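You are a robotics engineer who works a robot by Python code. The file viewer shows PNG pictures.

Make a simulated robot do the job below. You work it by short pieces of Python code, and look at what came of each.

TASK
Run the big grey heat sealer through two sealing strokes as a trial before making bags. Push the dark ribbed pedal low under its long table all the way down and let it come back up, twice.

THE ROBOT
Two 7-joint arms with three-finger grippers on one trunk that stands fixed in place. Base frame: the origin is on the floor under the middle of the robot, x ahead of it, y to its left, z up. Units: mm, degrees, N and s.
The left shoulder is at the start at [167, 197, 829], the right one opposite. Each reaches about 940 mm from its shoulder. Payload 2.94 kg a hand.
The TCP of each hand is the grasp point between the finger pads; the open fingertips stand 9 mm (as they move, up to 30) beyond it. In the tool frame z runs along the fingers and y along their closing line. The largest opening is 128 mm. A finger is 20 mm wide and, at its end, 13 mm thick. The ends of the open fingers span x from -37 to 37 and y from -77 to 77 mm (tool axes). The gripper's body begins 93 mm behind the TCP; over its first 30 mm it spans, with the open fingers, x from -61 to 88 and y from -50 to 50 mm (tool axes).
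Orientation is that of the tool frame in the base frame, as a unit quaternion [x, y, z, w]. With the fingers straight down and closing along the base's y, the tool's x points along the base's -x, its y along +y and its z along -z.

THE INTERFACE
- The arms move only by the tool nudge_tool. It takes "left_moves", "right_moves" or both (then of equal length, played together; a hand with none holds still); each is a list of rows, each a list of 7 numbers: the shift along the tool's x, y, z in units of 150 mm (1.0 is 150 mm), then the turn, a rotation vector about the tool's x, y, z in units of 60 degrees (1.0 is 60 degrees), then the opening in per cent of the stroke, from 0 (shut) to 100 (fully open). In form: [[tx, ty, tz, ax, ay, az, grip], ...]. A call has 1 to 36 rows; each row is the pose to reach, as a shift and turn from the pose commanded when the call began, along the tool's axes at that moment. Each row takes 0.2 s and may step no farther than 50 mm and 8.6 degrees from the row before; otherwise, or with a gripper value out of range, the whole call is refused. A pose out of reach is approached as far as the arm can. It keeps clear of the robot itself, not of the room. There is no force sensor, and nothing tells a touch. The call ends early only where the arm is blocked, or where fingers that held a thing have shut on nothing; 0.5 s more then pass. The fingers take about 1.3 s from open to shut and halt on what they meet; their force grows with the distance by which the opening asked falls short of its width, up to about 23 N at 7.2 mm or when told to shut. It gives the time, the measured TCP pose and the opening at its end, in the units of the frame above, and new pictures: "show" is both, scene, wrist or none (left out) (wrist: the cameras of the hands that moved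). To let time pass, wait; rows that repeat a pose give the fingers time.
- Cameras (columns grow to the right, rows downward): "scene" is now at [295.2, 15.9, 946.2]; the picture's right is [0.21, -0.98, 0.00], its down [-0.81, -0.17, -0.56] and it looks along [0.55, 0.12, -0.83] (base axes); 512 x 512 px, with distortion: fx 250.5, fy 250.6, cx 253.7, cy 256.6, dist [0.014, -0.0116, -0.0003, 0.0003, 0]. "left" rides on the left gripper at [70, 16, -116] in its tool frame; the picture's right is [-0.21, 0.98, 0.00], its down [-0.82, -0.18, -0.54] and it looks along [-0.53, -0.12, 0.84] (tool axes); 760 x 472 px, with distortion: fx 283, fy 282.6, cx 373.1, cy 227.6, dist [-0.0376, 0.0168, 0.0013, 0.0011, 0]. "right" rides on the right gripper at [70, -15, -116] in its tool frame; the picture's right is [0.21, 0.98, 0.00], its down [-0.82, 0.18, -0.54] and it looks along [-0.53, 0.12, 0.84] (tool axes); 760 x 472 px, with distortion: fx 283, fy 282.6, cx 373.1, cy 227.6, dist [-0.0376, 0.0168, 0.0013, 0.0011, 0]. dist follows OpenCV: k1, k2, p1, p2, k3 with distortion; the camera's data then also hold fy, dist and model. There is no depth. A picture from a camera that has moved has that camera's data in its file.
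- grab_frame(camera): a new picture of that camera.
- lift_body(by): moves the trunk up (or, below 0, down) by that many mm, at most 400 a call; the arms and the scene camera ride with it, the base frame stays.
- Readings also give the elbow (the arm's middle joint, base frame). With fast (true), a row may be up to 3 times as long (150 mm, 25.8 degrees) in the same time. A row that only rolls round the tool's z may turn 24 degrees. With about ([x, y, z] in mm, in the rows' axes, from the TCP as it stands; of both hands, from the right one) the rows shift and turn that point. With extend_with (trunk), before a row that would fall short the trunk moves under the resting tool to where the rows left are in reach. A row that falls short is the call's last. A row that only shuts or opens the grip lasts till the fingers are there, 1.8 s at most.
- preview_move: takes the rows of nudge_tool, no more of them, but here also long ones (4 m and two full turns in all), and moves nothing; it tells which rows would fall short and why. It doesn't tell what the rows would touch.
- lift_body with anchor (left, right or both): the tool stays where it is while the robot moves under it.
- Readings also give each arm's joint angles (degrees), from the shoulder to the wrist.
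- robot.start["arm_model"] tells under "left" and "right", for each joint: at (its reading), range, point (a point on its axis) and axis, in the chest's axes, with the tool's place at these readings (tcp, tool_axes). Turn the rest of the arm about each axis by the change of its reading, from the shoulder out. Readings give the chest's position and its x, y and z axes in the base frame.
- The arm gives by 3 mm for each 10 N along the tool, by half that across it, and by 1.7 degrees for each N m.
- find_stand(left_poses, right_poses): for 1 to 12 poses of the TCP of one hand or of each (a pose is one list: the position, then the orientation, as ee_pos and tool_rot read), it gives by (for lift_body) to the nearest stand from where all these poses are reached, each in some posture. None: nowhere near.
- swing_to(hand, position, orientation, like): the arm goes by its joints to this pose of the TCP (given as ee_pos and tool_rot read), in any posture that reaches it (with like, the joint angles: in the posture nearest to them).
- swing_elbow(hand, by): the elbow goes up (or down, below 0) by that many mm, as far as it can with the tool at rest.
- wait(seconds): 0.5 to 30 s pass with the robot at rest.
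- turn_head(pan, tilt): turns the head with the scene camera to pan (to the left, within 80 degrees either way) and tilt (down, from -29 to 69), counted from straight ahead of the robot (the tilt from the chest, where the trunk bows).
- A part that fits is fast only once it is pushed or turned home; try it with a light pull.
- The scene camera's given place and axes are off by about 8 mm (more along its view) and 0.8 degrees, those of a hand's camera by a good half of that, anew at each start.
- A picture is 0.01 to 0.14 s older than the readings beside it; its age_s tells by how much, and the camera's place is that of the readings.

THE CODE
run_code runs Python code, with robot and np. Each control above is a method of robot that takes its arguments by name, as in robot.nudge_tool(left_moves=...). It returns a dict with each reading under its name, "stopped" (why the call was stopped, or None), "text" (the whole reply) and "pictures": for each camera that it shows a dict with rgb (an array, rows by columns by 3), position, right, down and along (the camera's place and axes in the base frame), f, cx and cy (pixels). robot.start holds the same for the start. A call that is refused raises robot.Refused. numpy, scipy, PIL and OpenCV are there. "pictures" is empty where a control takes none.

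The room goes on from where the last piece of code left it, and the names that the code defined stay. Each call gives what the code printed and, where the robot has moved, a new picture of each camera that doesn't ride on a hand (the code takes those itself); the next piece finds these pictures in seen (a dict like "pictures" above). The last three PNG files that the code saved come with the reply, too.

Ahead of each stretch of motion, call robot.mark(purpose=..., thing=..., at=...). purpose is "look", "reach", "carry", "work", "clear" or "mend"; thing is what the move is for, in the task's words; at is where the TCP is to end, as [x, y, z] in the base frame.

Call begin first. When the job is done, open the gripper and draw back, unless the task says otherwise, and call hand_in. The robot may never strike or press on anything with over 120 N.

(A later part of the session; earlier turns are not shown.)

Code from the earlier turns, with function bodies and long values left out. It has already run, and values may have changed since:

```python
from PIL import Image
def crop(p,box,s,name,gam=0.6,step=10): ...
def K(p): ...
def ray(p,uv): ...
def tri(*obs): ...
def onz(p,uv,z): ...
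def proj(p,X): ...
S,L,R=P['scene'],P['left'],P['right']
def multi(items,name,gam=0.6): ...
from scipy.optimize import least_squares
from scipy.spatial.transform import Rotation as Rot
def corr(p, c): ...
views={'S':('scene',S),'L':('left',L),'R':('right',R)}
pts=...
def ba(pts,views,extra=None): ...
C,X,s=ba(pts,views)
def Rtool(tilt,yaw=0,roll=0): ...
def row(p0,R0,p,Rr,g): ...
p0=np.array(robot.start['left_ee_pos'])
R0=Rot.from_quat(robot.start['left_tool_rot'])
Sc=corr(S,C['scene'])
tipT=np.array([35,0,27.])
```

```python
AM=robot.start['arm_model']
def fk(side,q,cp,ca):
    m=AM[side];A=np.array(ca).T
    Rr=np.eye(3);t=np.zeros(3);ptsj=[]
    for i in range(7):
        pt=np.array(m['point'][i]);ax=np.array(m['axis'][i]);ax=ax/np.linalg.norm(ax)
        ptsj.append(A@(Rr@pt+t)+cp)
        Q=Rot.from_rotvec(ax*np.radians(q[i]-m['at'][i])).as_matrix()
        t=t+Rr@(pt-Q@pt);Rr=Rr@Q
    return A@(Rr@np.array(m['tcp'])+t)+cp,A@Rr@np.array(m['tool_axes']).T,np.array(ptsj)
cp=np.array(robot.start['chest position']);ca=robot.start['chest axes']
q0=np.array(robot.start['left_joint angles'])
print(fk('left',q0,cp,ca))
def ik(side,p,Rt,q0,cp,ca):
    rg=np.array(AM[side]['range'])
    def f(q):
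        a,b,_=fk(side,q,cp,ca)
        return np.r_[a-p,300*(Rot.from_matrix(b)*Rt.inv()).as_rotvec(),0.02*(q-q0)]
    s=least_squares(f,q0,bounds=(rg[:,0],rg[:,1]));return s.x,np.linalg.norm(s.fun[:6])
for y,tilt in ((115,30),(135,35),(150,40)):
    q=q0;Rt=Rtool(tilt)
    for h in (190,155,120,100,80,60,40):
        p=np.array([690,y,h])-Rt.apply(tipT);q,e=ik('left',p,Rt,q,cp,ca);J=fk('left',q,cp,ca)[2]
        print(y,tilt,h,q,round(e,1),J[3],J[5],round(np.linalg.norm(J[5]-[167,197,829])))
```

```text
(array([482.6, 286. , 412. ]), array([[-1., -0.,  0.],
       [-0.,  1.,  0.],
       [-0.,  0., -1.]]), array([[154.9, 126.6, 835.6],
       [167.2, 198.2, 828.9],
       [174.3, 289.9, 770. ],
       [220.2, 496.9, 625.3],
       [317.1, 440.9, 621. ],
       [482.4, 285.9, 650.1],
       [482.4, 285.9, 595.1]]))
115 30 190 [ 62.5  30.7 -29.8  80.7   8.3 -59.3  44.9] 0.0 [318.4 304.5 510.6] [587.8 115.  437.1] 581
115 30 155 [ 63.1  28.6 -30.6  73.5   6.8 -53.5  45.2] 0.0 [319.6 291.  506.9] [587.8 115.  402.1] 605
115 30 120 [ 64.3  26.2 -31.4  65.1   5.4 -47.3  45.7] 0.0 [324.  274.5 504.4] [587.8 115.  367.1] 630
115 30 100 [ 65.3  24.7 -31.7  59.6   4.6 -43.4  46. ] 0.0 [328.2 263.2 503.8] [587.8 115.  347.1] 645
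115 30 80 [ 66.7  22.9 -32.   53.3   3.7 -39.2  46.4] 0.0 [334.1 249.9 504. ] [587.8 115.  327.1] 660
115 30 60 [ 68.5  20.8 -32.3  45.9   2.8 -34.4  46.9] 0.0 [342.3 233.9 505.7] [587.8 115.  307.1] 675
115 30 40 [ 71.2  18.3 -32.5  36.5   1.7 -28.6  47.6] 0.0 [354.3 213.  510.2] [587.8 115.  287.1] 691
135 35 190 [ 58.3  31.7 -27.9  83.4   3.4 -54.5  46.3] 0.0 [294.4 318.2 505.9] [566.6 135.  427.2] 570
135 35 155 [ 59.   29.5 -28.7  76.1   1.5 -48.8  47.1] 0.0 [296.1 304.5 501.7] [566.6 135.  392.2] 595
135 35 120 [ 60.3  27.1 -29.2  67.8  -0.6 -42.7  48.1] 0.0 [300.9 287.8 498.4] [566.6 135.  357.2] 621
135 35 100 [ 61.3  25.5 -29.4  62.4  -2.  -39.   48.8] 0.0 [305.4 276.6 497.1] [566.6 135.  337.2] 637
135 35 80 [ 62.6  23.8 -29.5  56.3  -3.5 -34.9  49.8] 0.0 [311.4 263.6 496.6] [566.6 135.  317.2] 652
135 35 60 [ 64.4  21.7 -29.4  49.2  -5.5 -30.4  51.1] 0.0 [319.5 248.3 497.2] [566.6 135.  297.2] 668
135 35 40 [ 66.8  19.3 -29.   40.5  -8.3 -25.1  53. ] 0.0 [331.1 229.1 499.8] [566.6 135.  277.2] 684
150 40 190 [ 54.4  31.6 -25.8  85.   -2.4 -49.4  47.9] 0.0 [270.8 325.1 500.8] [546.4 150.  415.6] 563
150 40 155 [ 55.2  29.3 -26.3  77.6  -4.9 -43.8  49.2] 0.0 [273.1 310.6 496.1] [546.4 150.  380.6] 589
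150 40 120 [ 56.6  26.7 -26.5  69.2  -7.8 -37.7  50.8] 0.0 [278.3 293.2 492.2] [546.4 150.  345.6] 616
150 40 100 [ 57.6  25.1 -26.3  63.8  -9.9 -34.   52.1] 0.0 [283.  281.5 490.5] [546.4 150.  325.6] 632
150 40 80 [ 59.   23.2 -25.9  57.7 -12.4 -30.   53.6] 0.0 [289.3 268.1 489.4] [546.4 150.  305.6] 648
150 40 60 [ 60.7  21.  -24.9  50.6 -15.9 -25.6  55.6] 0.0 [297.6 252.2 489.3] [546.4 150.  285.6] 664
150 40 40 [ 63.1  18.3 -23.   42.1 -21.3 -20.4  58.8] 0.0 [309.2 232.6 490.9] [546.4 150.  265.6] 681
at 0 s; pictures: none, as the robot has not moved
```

```python
robot.mark(purpose='reach',thing='dark ribbed pedal',at=[705,125,225])
r=robot.lift_body(by=-55);print(r['text'])
p0=np.array(r['left_ee_pos']);R0=Rot.from_quat(r['left_tool_rot'])
for y in (115,135):
  for tilt in (20,25,30,35):
        Rt=Rtool(tilt,0)
        poses=[np.array([690,y,h])-Rt.apply(tipT) for h in (190,155,120,100,80,60,45,30)]
        print(y,tilt,poses[0],robot.preview_move(left_moves=[row(p0,R0,p,Rt,0) for p in poses])['text'])
```

```text
time: 1.3
left_ee_pos: [482.2, 285.1, 358.4]
left_tool_rot: [0.0, 1.0, 0.0, 0.0]
left_width: 128.1
left_joint angles: [37.1, 64.6, -7.0, 126.7, 54.2, -93.3, 44.8]
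left_elbow: [225.7, 503.3, 594.6]
right_ee_pos: [587.0, -111.4, 463.1]
right_tool_rot: [-0.001, 1.0, 0.0, 0.0]
right_width: 128.1
right_joint angles: [92.3, 63.6, -48.0, 119.1, -108.9, 98.0, -108.6]
right_elbow: [453.4, -419.7, 663.4]
trunk travel left (down, up): [-6.0, 541.0]
chest position: [151.1, 0.3, 807.0]
chest axes: [[0.6738, 0.0, -0.7389], [0.0, 1.0, 0.0], [0.7389, 0.0, 0.6738]]
head pan, tilt: [12.0, 56.0]
115 20 [713.7 115.  227.3] left hand would fall short: row 1, 2, 3, 4, 5, 6, 7, 8 (row 1: the arm would meet the robot's body; short by 54.0 mm and 4.0 degrees; another posture of the arm reaches the last pose; with extend_with the robot looks for a place from which the rows are in reach)
115 25 [710.3 115.  229.3] left hand would fall short: row 1, 3, 4, 5, 6, 7, 8 (row 1: the arm would meet the robot's body; short by 20.0 mm and 2.0 degrees; another posture of the arm reaches the last pose; with extend_with the robot looks for a place from which the rows are in reach)
115 30 [706.8 115.  230.9] left hand would fall short: row 6, 7, 8 (row 6: the arm would meet the robot's body; short by 20.0 mm and 0.0 degrees; the last pose is in reach with the trunk moved by 50.0 mm; with extend_with the robot looks for a place from which the rows are in reach)
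115 35 [703.2 115.  232.2] left hand would fall short: row 8 (row 8: the arm would meet the robot's body; short by 15.0 mm and 0.0 degrees; another posture of the arm reaches the last pose; with extend_with the robot looks for a place from which the rows are in reach)
135 20 [713.7 135.  227.3] left hand would fall short: row 1, 2, 3, 4, 5, 6, 7, 8 (row 1: the arm would meet the robot's body; short by 43.0 mm and 3.0 degrees; another posture of the arm reaches the last pose; with extend_with the robot looks for a place from which the rows are in reach)
135 25 [710.3 135.  229.3] left hand would fall short: row 1, 4, 5, 6, 7, 8 (row 1: the arm would meet the robot's body; short by 11.0 mm and 1.0 degrees; another posture of the arm reaches the last pose; with extend_with the robot looks for a place from which the rows are in reach)
135 30 [706.8 135.  230.9] left hand would fall short: row 6, 7, 8 (row 6: the arm would meet the robot's body; short by 9.0 mm and 0.0 degrees; the last pose is in reach with the trunk moved by 50.0 mm; with extend_with the robot looks for a place from which the rows are in reach)
135 35 [703.2 135.  232.2] left hand would fall short: row 8 (row 8: the arm would meet the robot's body; short by 15.0 mm and 0.0 degrees; another posture of the arm reaches the last pose; with extend_with the robot looks for a place from which the rows are in reach)
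at 1 s; pictures: scene
```

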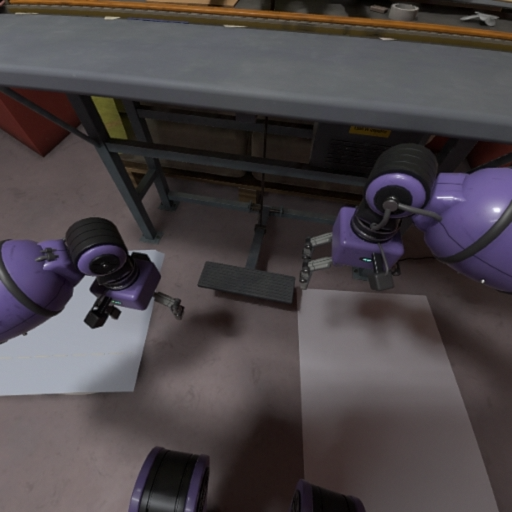

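```python
S1=seen['scene']
print('tape roll',tri((corr(S,C['scene']),(393,33.5)),(corr(S1,C['scene']),(405,7))))
print('tape strip',tri((corr(S,C['scene']),(237,53.5)),(corr(S1,C['scene']),(235,25.5))))
robot.mark(purpose='look',thing='heat sealer bar and pedal',at=list(p0))
r=robot.turn_head(pan=10,tilt=38);print(r['text'])
S2=r['pictures']['scene']
Image.fromarray(S2['rgb']).resize((1024,1024),Image.LANCZOS).save('a.png')
from scipy.spatial.transform import Slerp
p0=np.array(r['left_ee_pos']);R0=Rot.from_quat(r['left_tool_rot'])
Rt=Rtool(35);hover=np.array([692,130,185])-Rt.apply(tipT)
N=10;rows=[];sl=Slerp([0,1],Rot.concatenate([R0,Rt]))
for i in range(1,N+1):
    t=i/N;s_=t*t*(3-2*t)
    c=np.array([650,165,300.])
    p=(1-s_)**2*p0+2*s_*(1-s_)*c+s_**2*hover
    rows.append(row(p0,R0,p,sl(s_),max(0,100-100*i/7)))
print(np.linalg.norm(np.diff(np.array([[0]*7]+rows)[:,:3],axis=0),axis=1)*150)
print(robot.preview_move(left_moves=rows+[row(p0,R0,hover-[0,0,d],Rt,0) for d in range(10,160,10)])['text'])
```

```text
tape roll (array([1010.6, -140.3,  776.6]), array([0.9, 0.9]))
tape strip (array([870.9, 158.8, 763.2]), array([0.3, 0.3]))
time: 2.5
left_ee_pos: [482.2, 284.9, 358.2]
left_tool_rot: [0.0, 1.0, 0.0, 0.0]
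left_width: 128.1
left_joint angles: [37.1, 64.6, -7.0, 126.7, 54.2, -93.3, 44.8]
left_elbow: [225.7, 503.3, 594.6]
right_ee_pos: [587.1, -111.4, 462.9]
right_tool_rot: [-0.001, 1.0, 0.0, 0.0]
right_width: 128.1
right_joint angles: [92.3, 63.5, -48.0, 119.1, -108.9, 98.0, -108.6]
right_elbow: [453.4, -419.7, 663.4]
trunk travel left (down, up): [-6.0, 541.0]
chest position: [151.2, 0.3, 807.0]
chest axes: [[0.6738, 0.0, -0.7389], [0.0, 1.0, 0.0], [0.7389, 0.0, 0.6738]]
head pan, tilt: [10.0, 38.0]
[11.9 31.3 43.3 48.3 47.3 42.  34.2 25.2 15.7  5.5]
every row is in reach
at 2 s; pictures: scene, a.png
```

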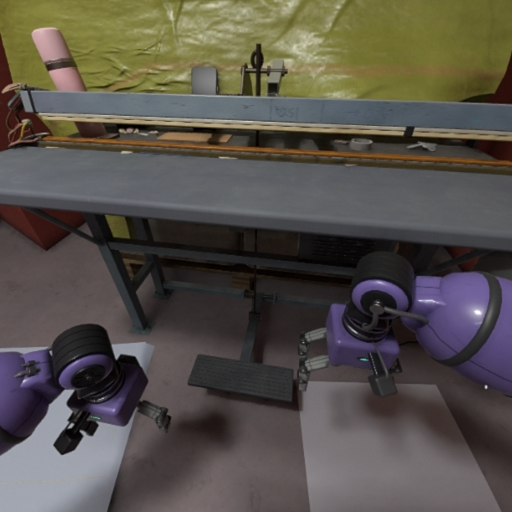

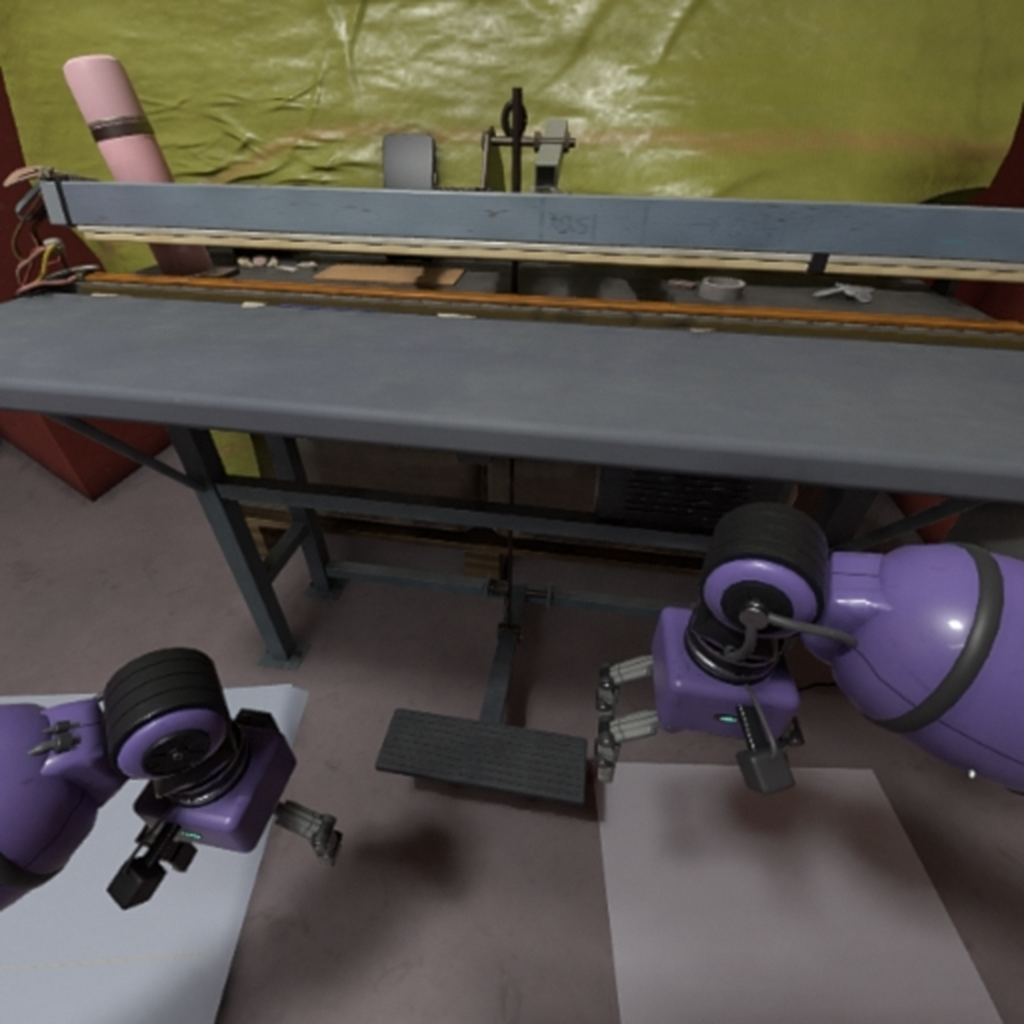

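```python
robot.mark(purpose='reach',thing='dark ribbed pedal',at=[float(v) for v in hover])
r=robot.nudge_tool(left_moves=rows,show='both');print(r['text'])
L3=r['pictures']['left'];S3=r['pictures']['scene'];R3=robot.grab_frame(camera='right')['pictures']['right']
def big(p,name,gam=0.7):
    a=(255*(p['rgb']/255.)**gam).astype(np.uint8);im=Image.fromarray(a);im.resize((im.width*2,im.height*2),Image.LANCZOS).save(name)
big(L3,'a.png');big(R3,'b.png')
```

```text
time: 4.9
left_ee_pos: [706.1, 128.1, 227.2]
left_tool_rot: [0.001, 0.953, -0.002, 0.302]
left_width: 0.2
left_joint angles: [59.5, 36.3, -30.7, 91.5, 5.7, -60.4, 49.9]
left_elbow: [309.9, 340.5, 473.7]
right_ee_pos: [587.1, -111.4, 462.9]
right_tool_rot: [-0.001, 1.0, 0.0, 0.0]
right_width: 128.1
right_joint angles: [92.3, 63.5, -48.0, 119.1, -108.9, 98.0, -108.6]
right_elbow: [453.4, -419.7, 663.4]
left joints allow a turn about the tool's z of: [140.0, -90.0]
trunk travel left (down, up): [-6.0, 541.0]
chest position: [151.1, 0.2, 807.0]
chest axes: [[0.6738, 0.0, -0.7389], [0.0, 1.0, 0.0001], [0.7389, -0.0001, 0.6738]]
head pan, tilt: [10.0, 38.0]
at 5 s; pictures: scene, a.png, b.png
```

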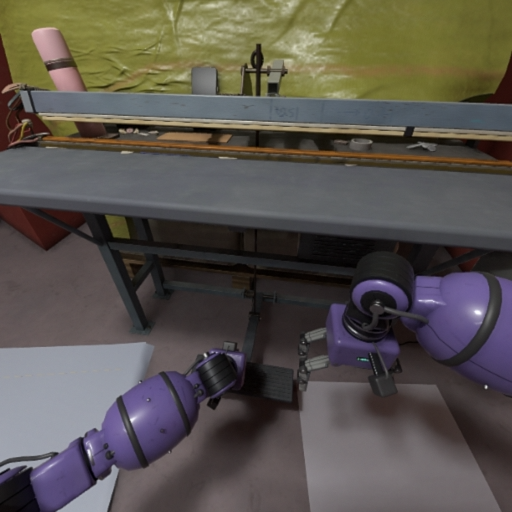

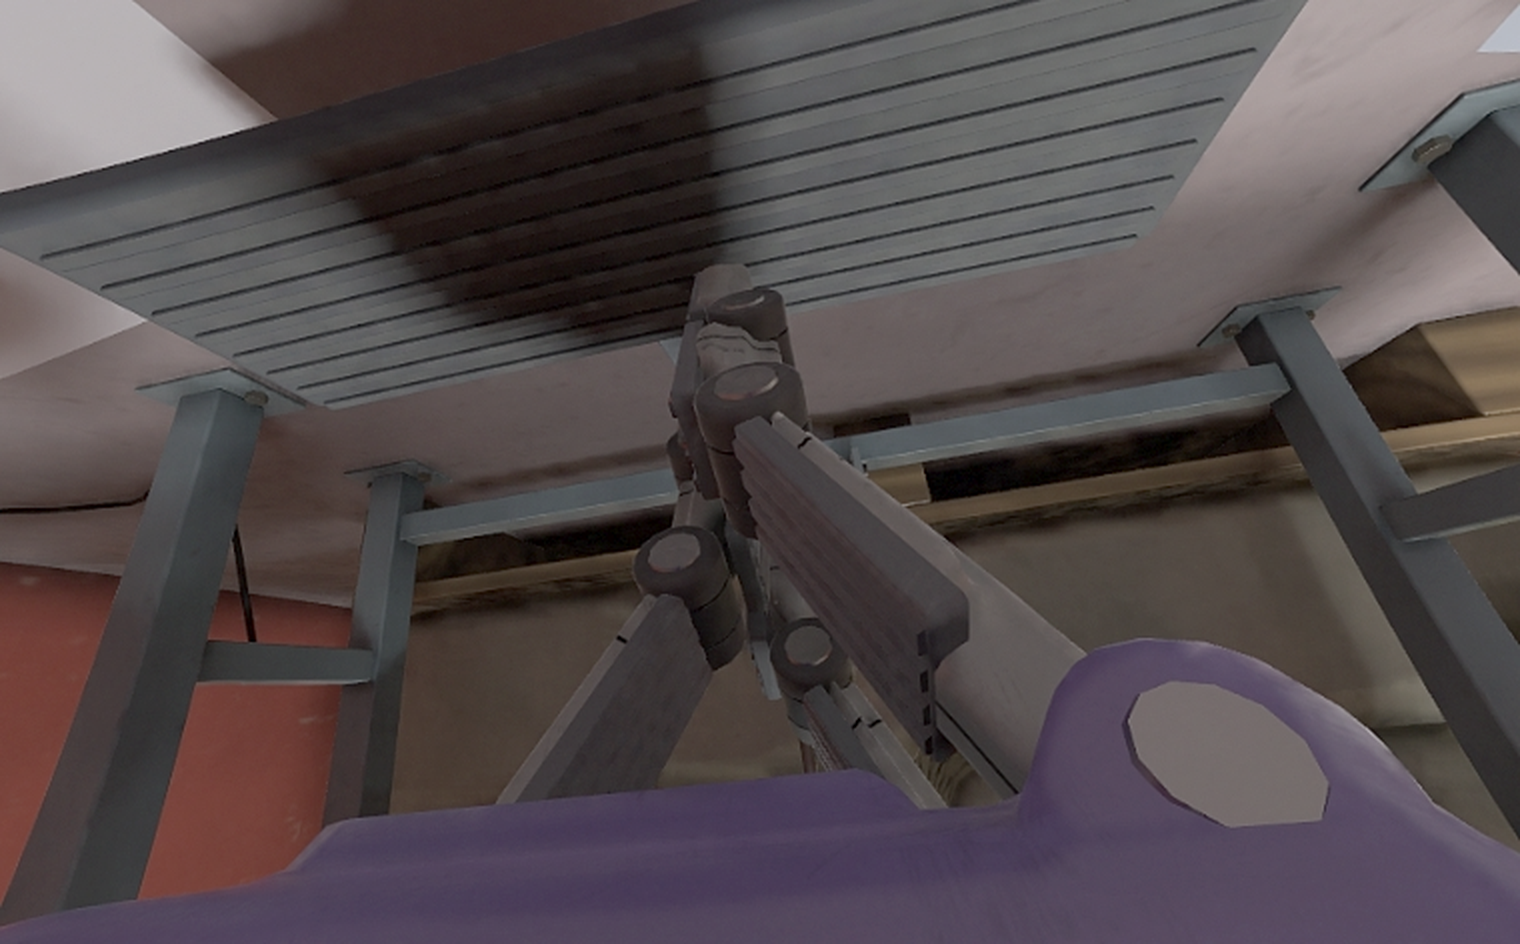

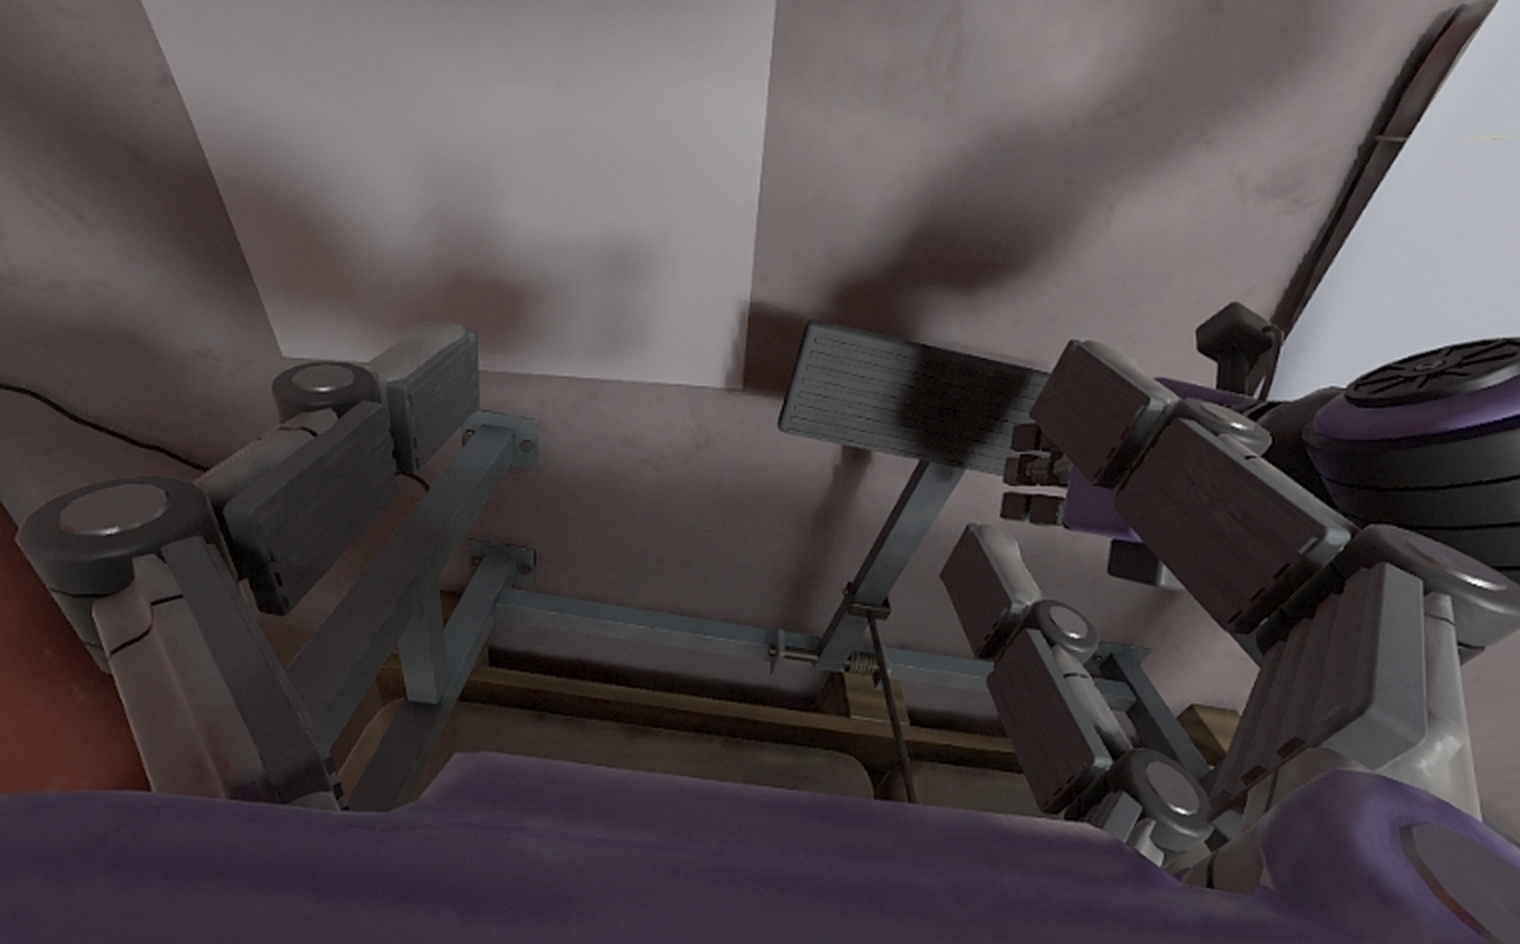

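```python
views.update({'L3':('left',L3),'R3':('right',R3)})
pts['fl'][0]['L3']=(570,121.5);pts['fr'][0]['L3']=(164.5,204.5)
pts['b1'][0]['L3']=(127.5,199);pts['b2'][0]['L3']=(212,238);pts['b3'][0]['L3']=(615.5,165);pts['c2'][0]['L3']=(681,95.5);pts['c3'][0]['L3']=(670,144)
pts['nr'][0]['R3']=(404.5,162);pts['fr'][0]['R3']=(390,215.5)
C,X,s=ba(pts,views);print(C,np.abs(s.fun).max())
for k in ['nl','fl','nr','fr','pinR']:print(k,X[k])
L3c=corr(L3,C['left']);R3c=corr(R3,C['right'])
tp,e=tri((L3c,(355,133)),(R3c,(507,212)));print(tp,e)
pm=np.array(r['left_ee_pos']);Rm=Rot.from_quat(r['left_tool_rot']);print(Rm.inv().apply(tp-pm))
print(hover)
crop(S3,(200,35,330,175),7,'a.png',0.8)
```

```text
{'scene': array([ 1.2, -0.2,  0.7, -0.1,  0.9,  0.1]), 'left': array([ 0.6, -1.9, -1.5, -0.1, -0. , -0.4]), 'right': array([-0.9,  0.3,  3.2,  0.2,  0.1, -0.3])} 1.4573351893754103
nl [653.2 269.8 153.8]
fl [751.5 268.6 155.9]
nr [654.7 -46.9 153.8]
fr [751.1 -45.4 156.2]
pinR [1093.5   33.4  105.3]
[687.3 129.6 185. ] [0.6 0.6]
[39.7  1.6 23.7]
[705.2 130.  227.2]
at 5 s; pictures: a.png
```

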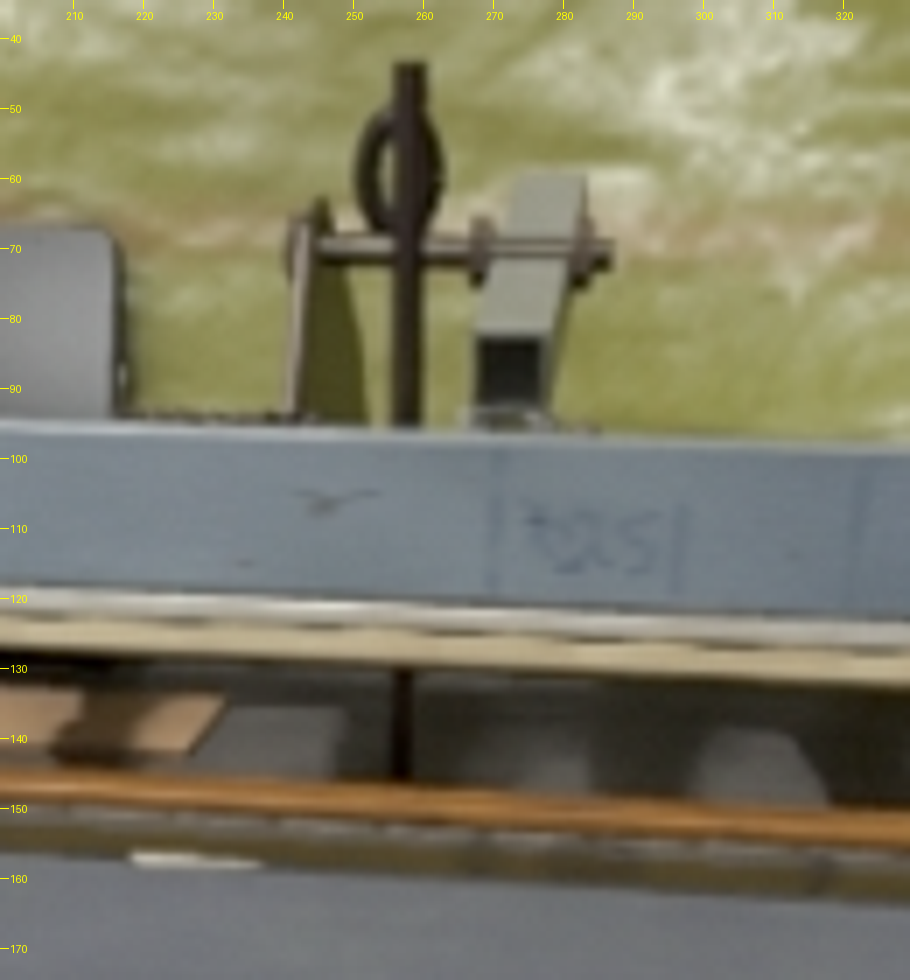

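```python
cmd=hover.copy()
def arc(d):
    # TCP for a pedal depth d (mm, negative: above the pedal)
    z=156-max(d,0)
    dx=406-np.sqrt(409.2**2-(z-105)**2)
    return hover+np.array([dx,0,-29-d])
def go(ds,show='both',g=0):
    global cmd
    rr=[row(cmd,Rt,arc(d),Rt,g) for d in ds]
    r=robot.nudge_tool(left_moves=rr,show=show);cmd=arc(ds[-1])
    print('stopped',r['stopped'],'t',r['time'],'cmd',cmd,'meas',r['left_ee_pos'],'err',np.array(r['left_ee_pos'])-cmd,r['left_tool_rot'],r['left_width'],r['chest position'])
    return r
def pedal_angle(p,uv,key='nr'):
    pc=corr(p,C['right']);H=np.array([1094,0,105.3])
    A=np.arange(-2,20,0.02)
    Q=[H+Rot.from_euler('y',-a,degrees=True).apply(X[key]-H) for a in A]
    e=np.linalg.norm(proj(pc,Q)-uv,axis=1);i=e.argmin();return A[i],e[i],Q[i]
robot.mark(purpose='work',thing='dark ribbed pedal',at=[float(v) for v in arc(40)])
r=go([-19,-8,1,10,20,30,40])
L4=r['pictures']['left'];S4=r['pictures']['scene'];R4=robot.grab_frame(camera='right')['pictures']['right']
big(L4,'a.png');crop(R4,(370,135,560,345),5,'b.png');crop(S4,(200,35,330,175),7,'c.png',0.8)
```

```text
stopped None t 7.2 cmd [702.1 130.  158.2] meas [703.8, 131.0, 171.8] err [ 1.7  1.  13.6] [0.003, 0.955, 0.002, 0.296] 0.2 [150.2, 1.0, 806.6]
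at 8 s; pictures: scene, a.png, b.png, c.png
```

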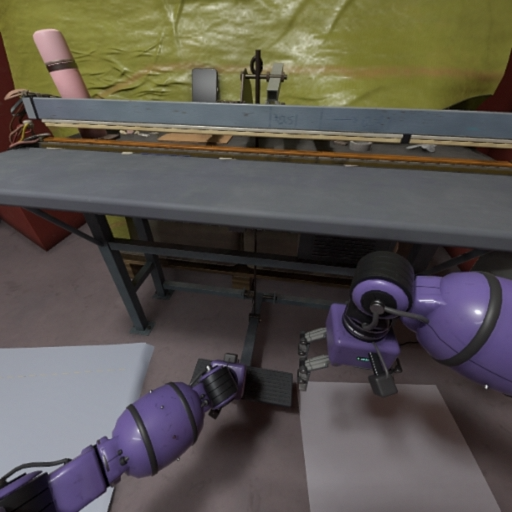

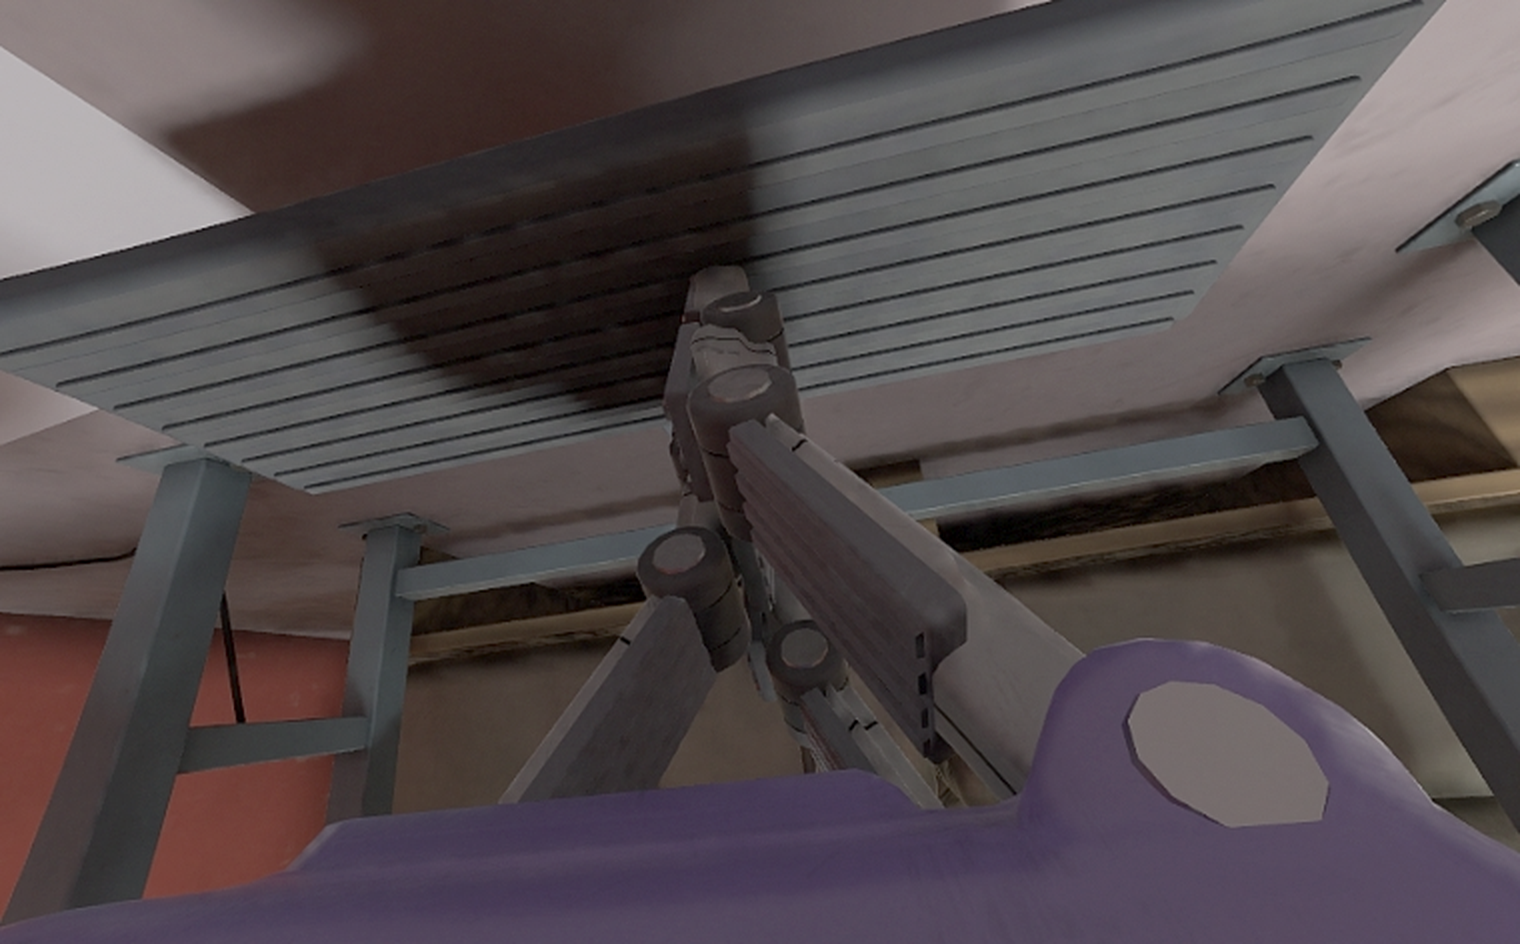

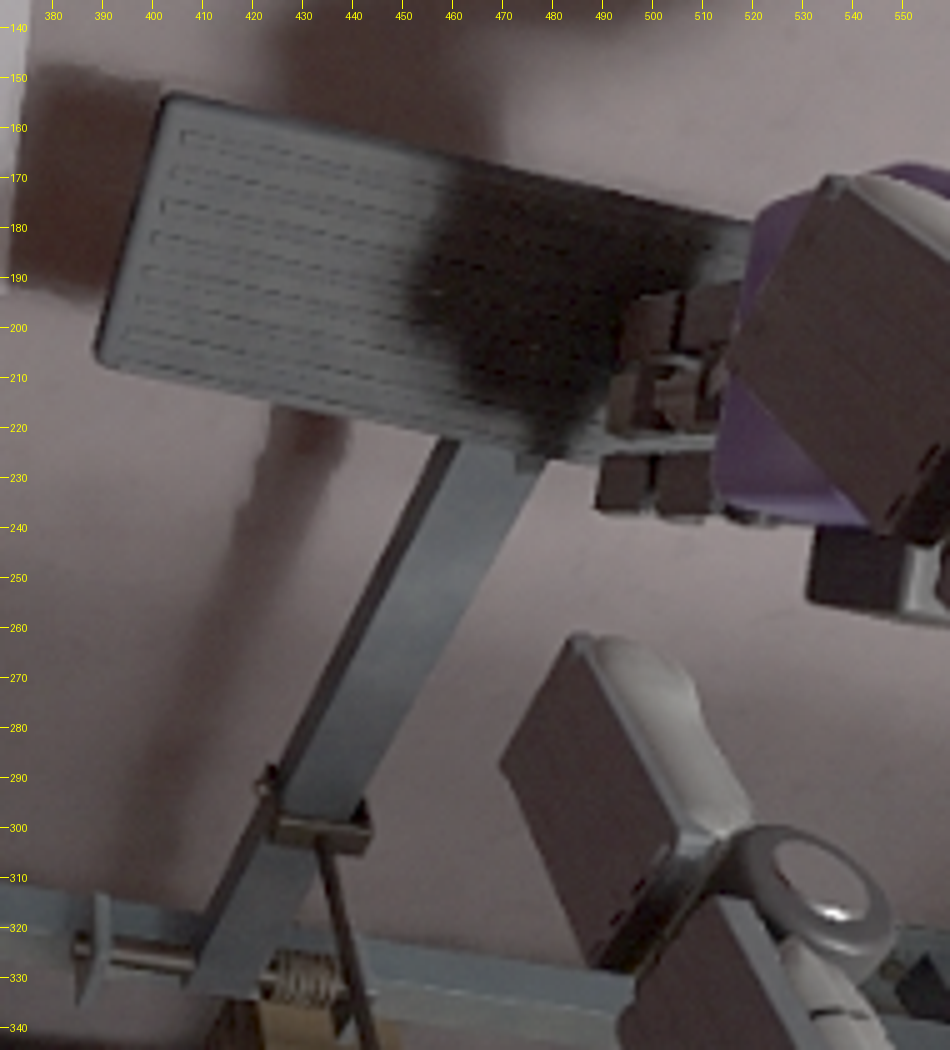

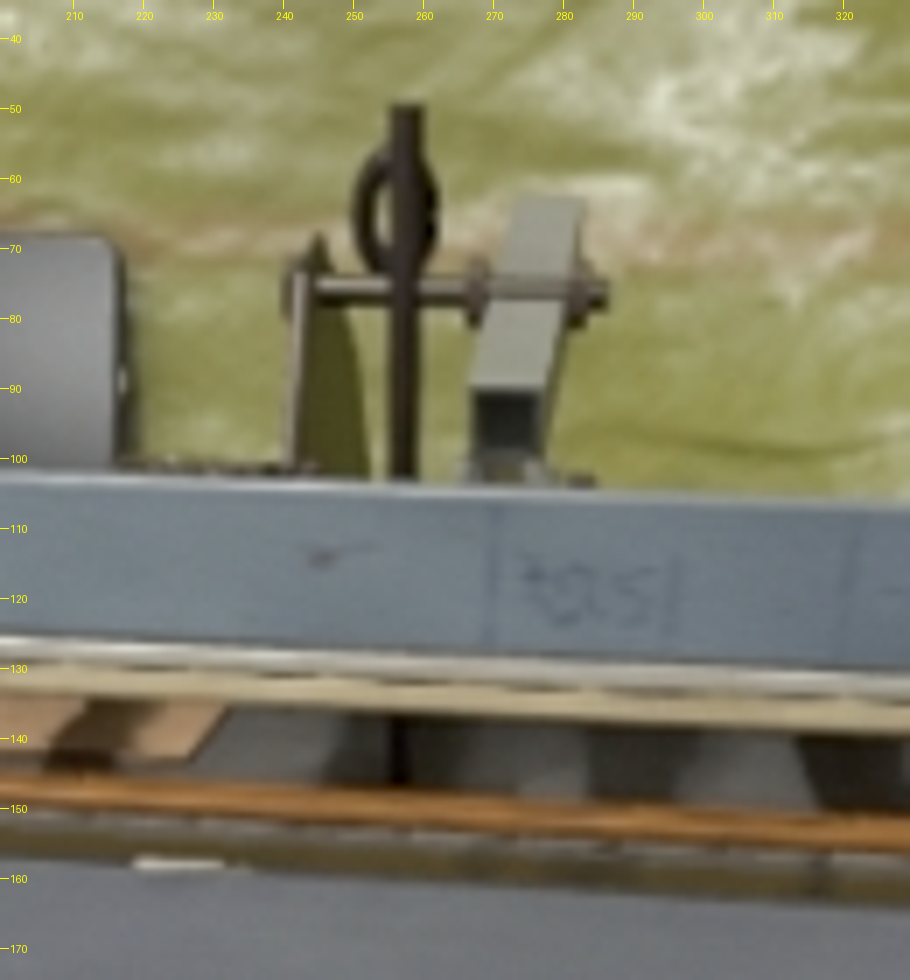

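```python
print(pedal_angle(R4,(403,154)),pedal_angle(R4,(389.3,207.3),'fr'))
print(r['left_joint angles'])
robot.mark(purpose='work',thing='dark ribbed pedal',at=[float(v) for v in arc(65)])
r=go([48,57,65])
L5=r['pictures']['left'];S5=r['pictures']['scene'];R5=robot.grab_frame(camera='right')['pictures']['right']
print(r['left_joint angles'])
big(L5,'a.png');crop(R5,(370,125,560,345),5,'b.png');crop(S5,(200,35,330,175),7,'c.png',0.8)
```

```text
(np.float64(3.680000000000005), np.float64(0.5664231063417083), array([652.5, -46.9, 125.6])) (np.float64(3.5000000000000053), np.float64(0.5706205502693701), array([748.6, -45.4, 135.2]))
[59.9, 33.3, -32.5, 81.4, 3.3, -52.7, 50.6]
stopped None t 8.7 cmd [702.2 130.  133.2] meas [702.9, 130.8, 150.1] err [ 0.7  0.8 16.9] [0.004, 0.956, 0.001, 0.293] 0.2 [150.0, 0.9, 806.7]
[60.4, 31.6, -32.8, 76.3, 2.3, -49.0, 50.6]
at 9 s; pictures: scene, a.png, b.png, c.png
```

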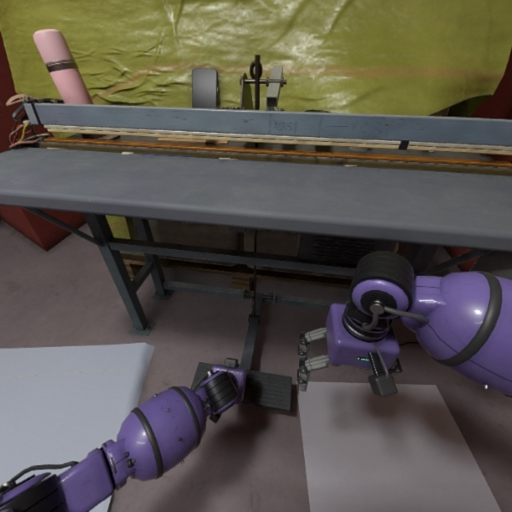

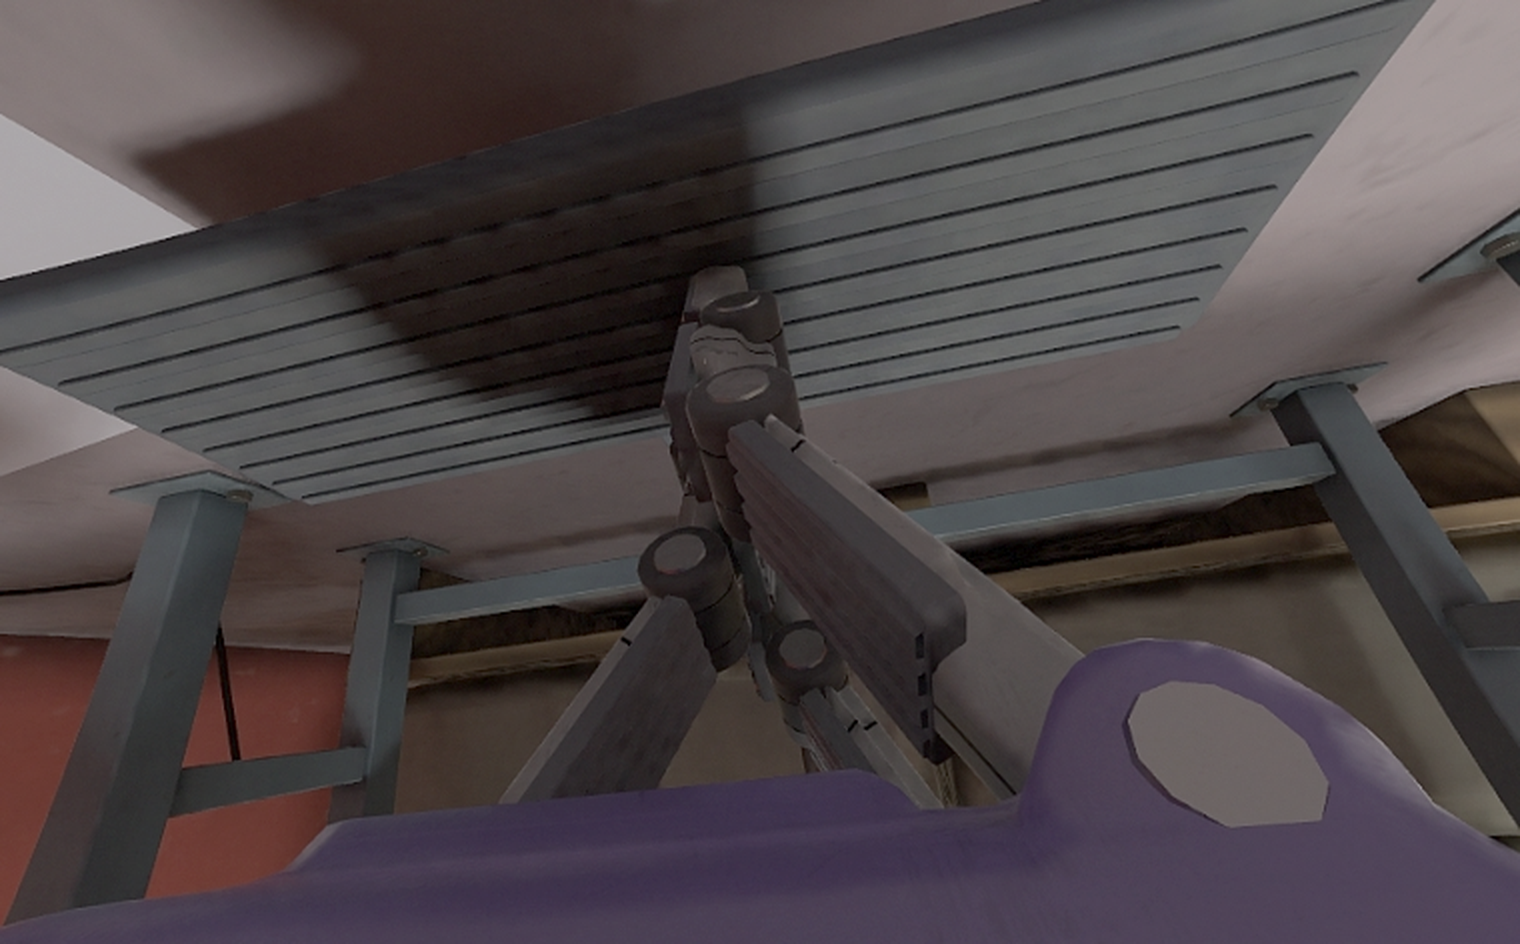

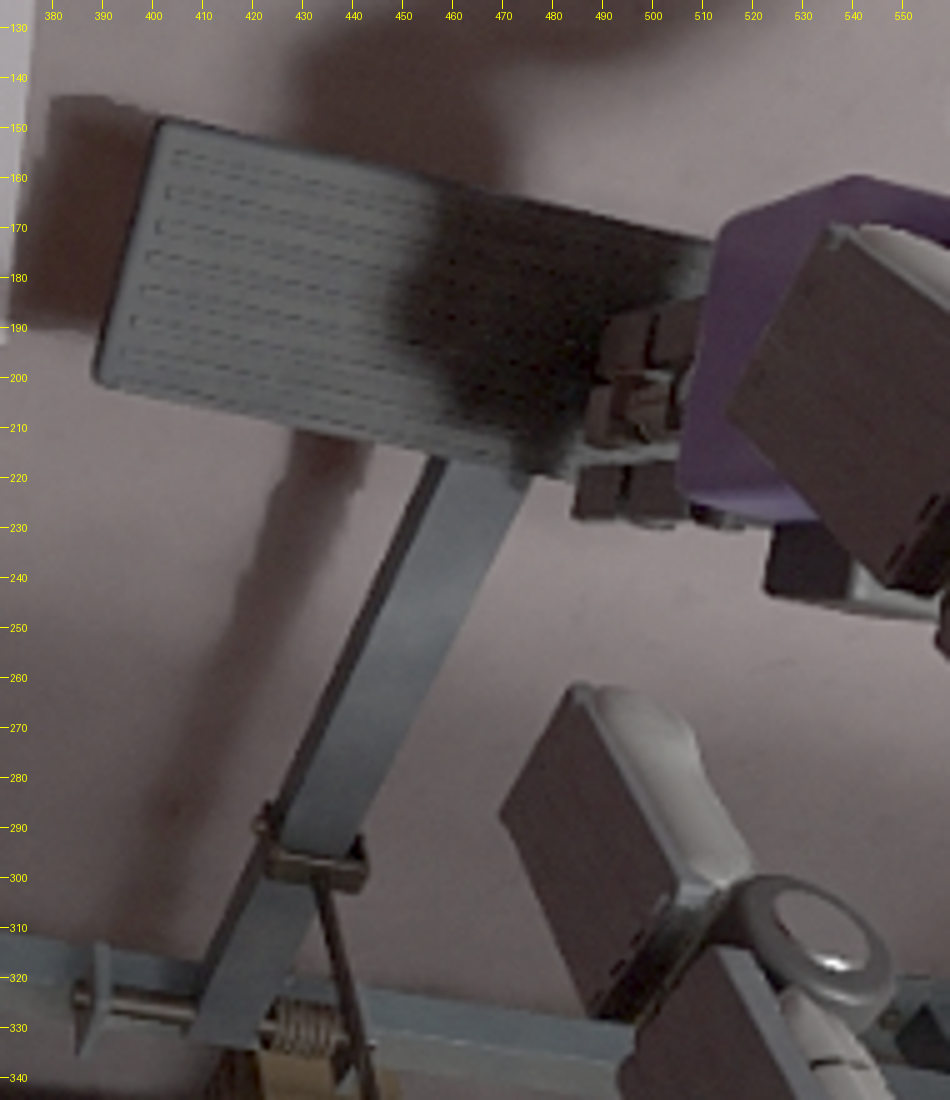

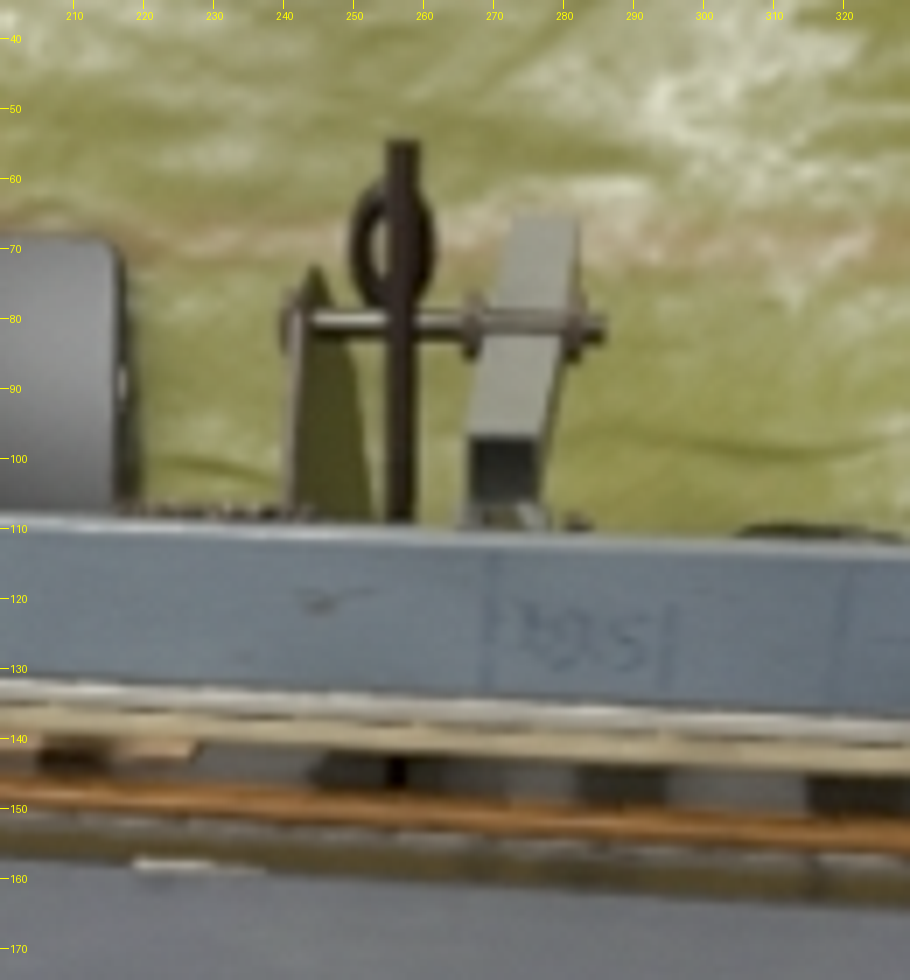

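```python
print(pedal_angle(R5,(401.5,149)),pedal_angle(R5,(389,201.3),'fr'))
robot.mark(purpose='work',thing='dark ribbed pedal',at=[float(v) for v in arc(91)])
r=go([74,83,91])
L6=r['pictures']['left'];S6=r['pictures']['scene'];R6=robot.grab_frame(camera='right')['pictures']['right']
print(r['left_joint angles'])
big(L6,'a.png');crop(R6,(370,125,560,345),5,'b.png');crop(S6,(200,35,330,175),7,'c.png',0.8)
```

```text
(np.float64(7.0200000000000085), np.float64(0.7848998229611648), array([652. , -46.9,  99.8])) (np.float64(6.920000000000009), np.float64(0.46349627382364816), array([747.4, -45.4, 114.5]))
stopped None t 10.3 cmd [703.9 130.  107.2] meas [703.7, 129.9, 123.6] err [-0.2 -0.1 16.4] [0.006, 0.957, 0.001, 0.289] 0.2 [149.8, 0.9, 807.0]
[61.9, 30.2, -34.5, 70.0, 1.7, -45.1, 51.7]
at 11 s; pictures: scene, a.png, b.png, c.png
```

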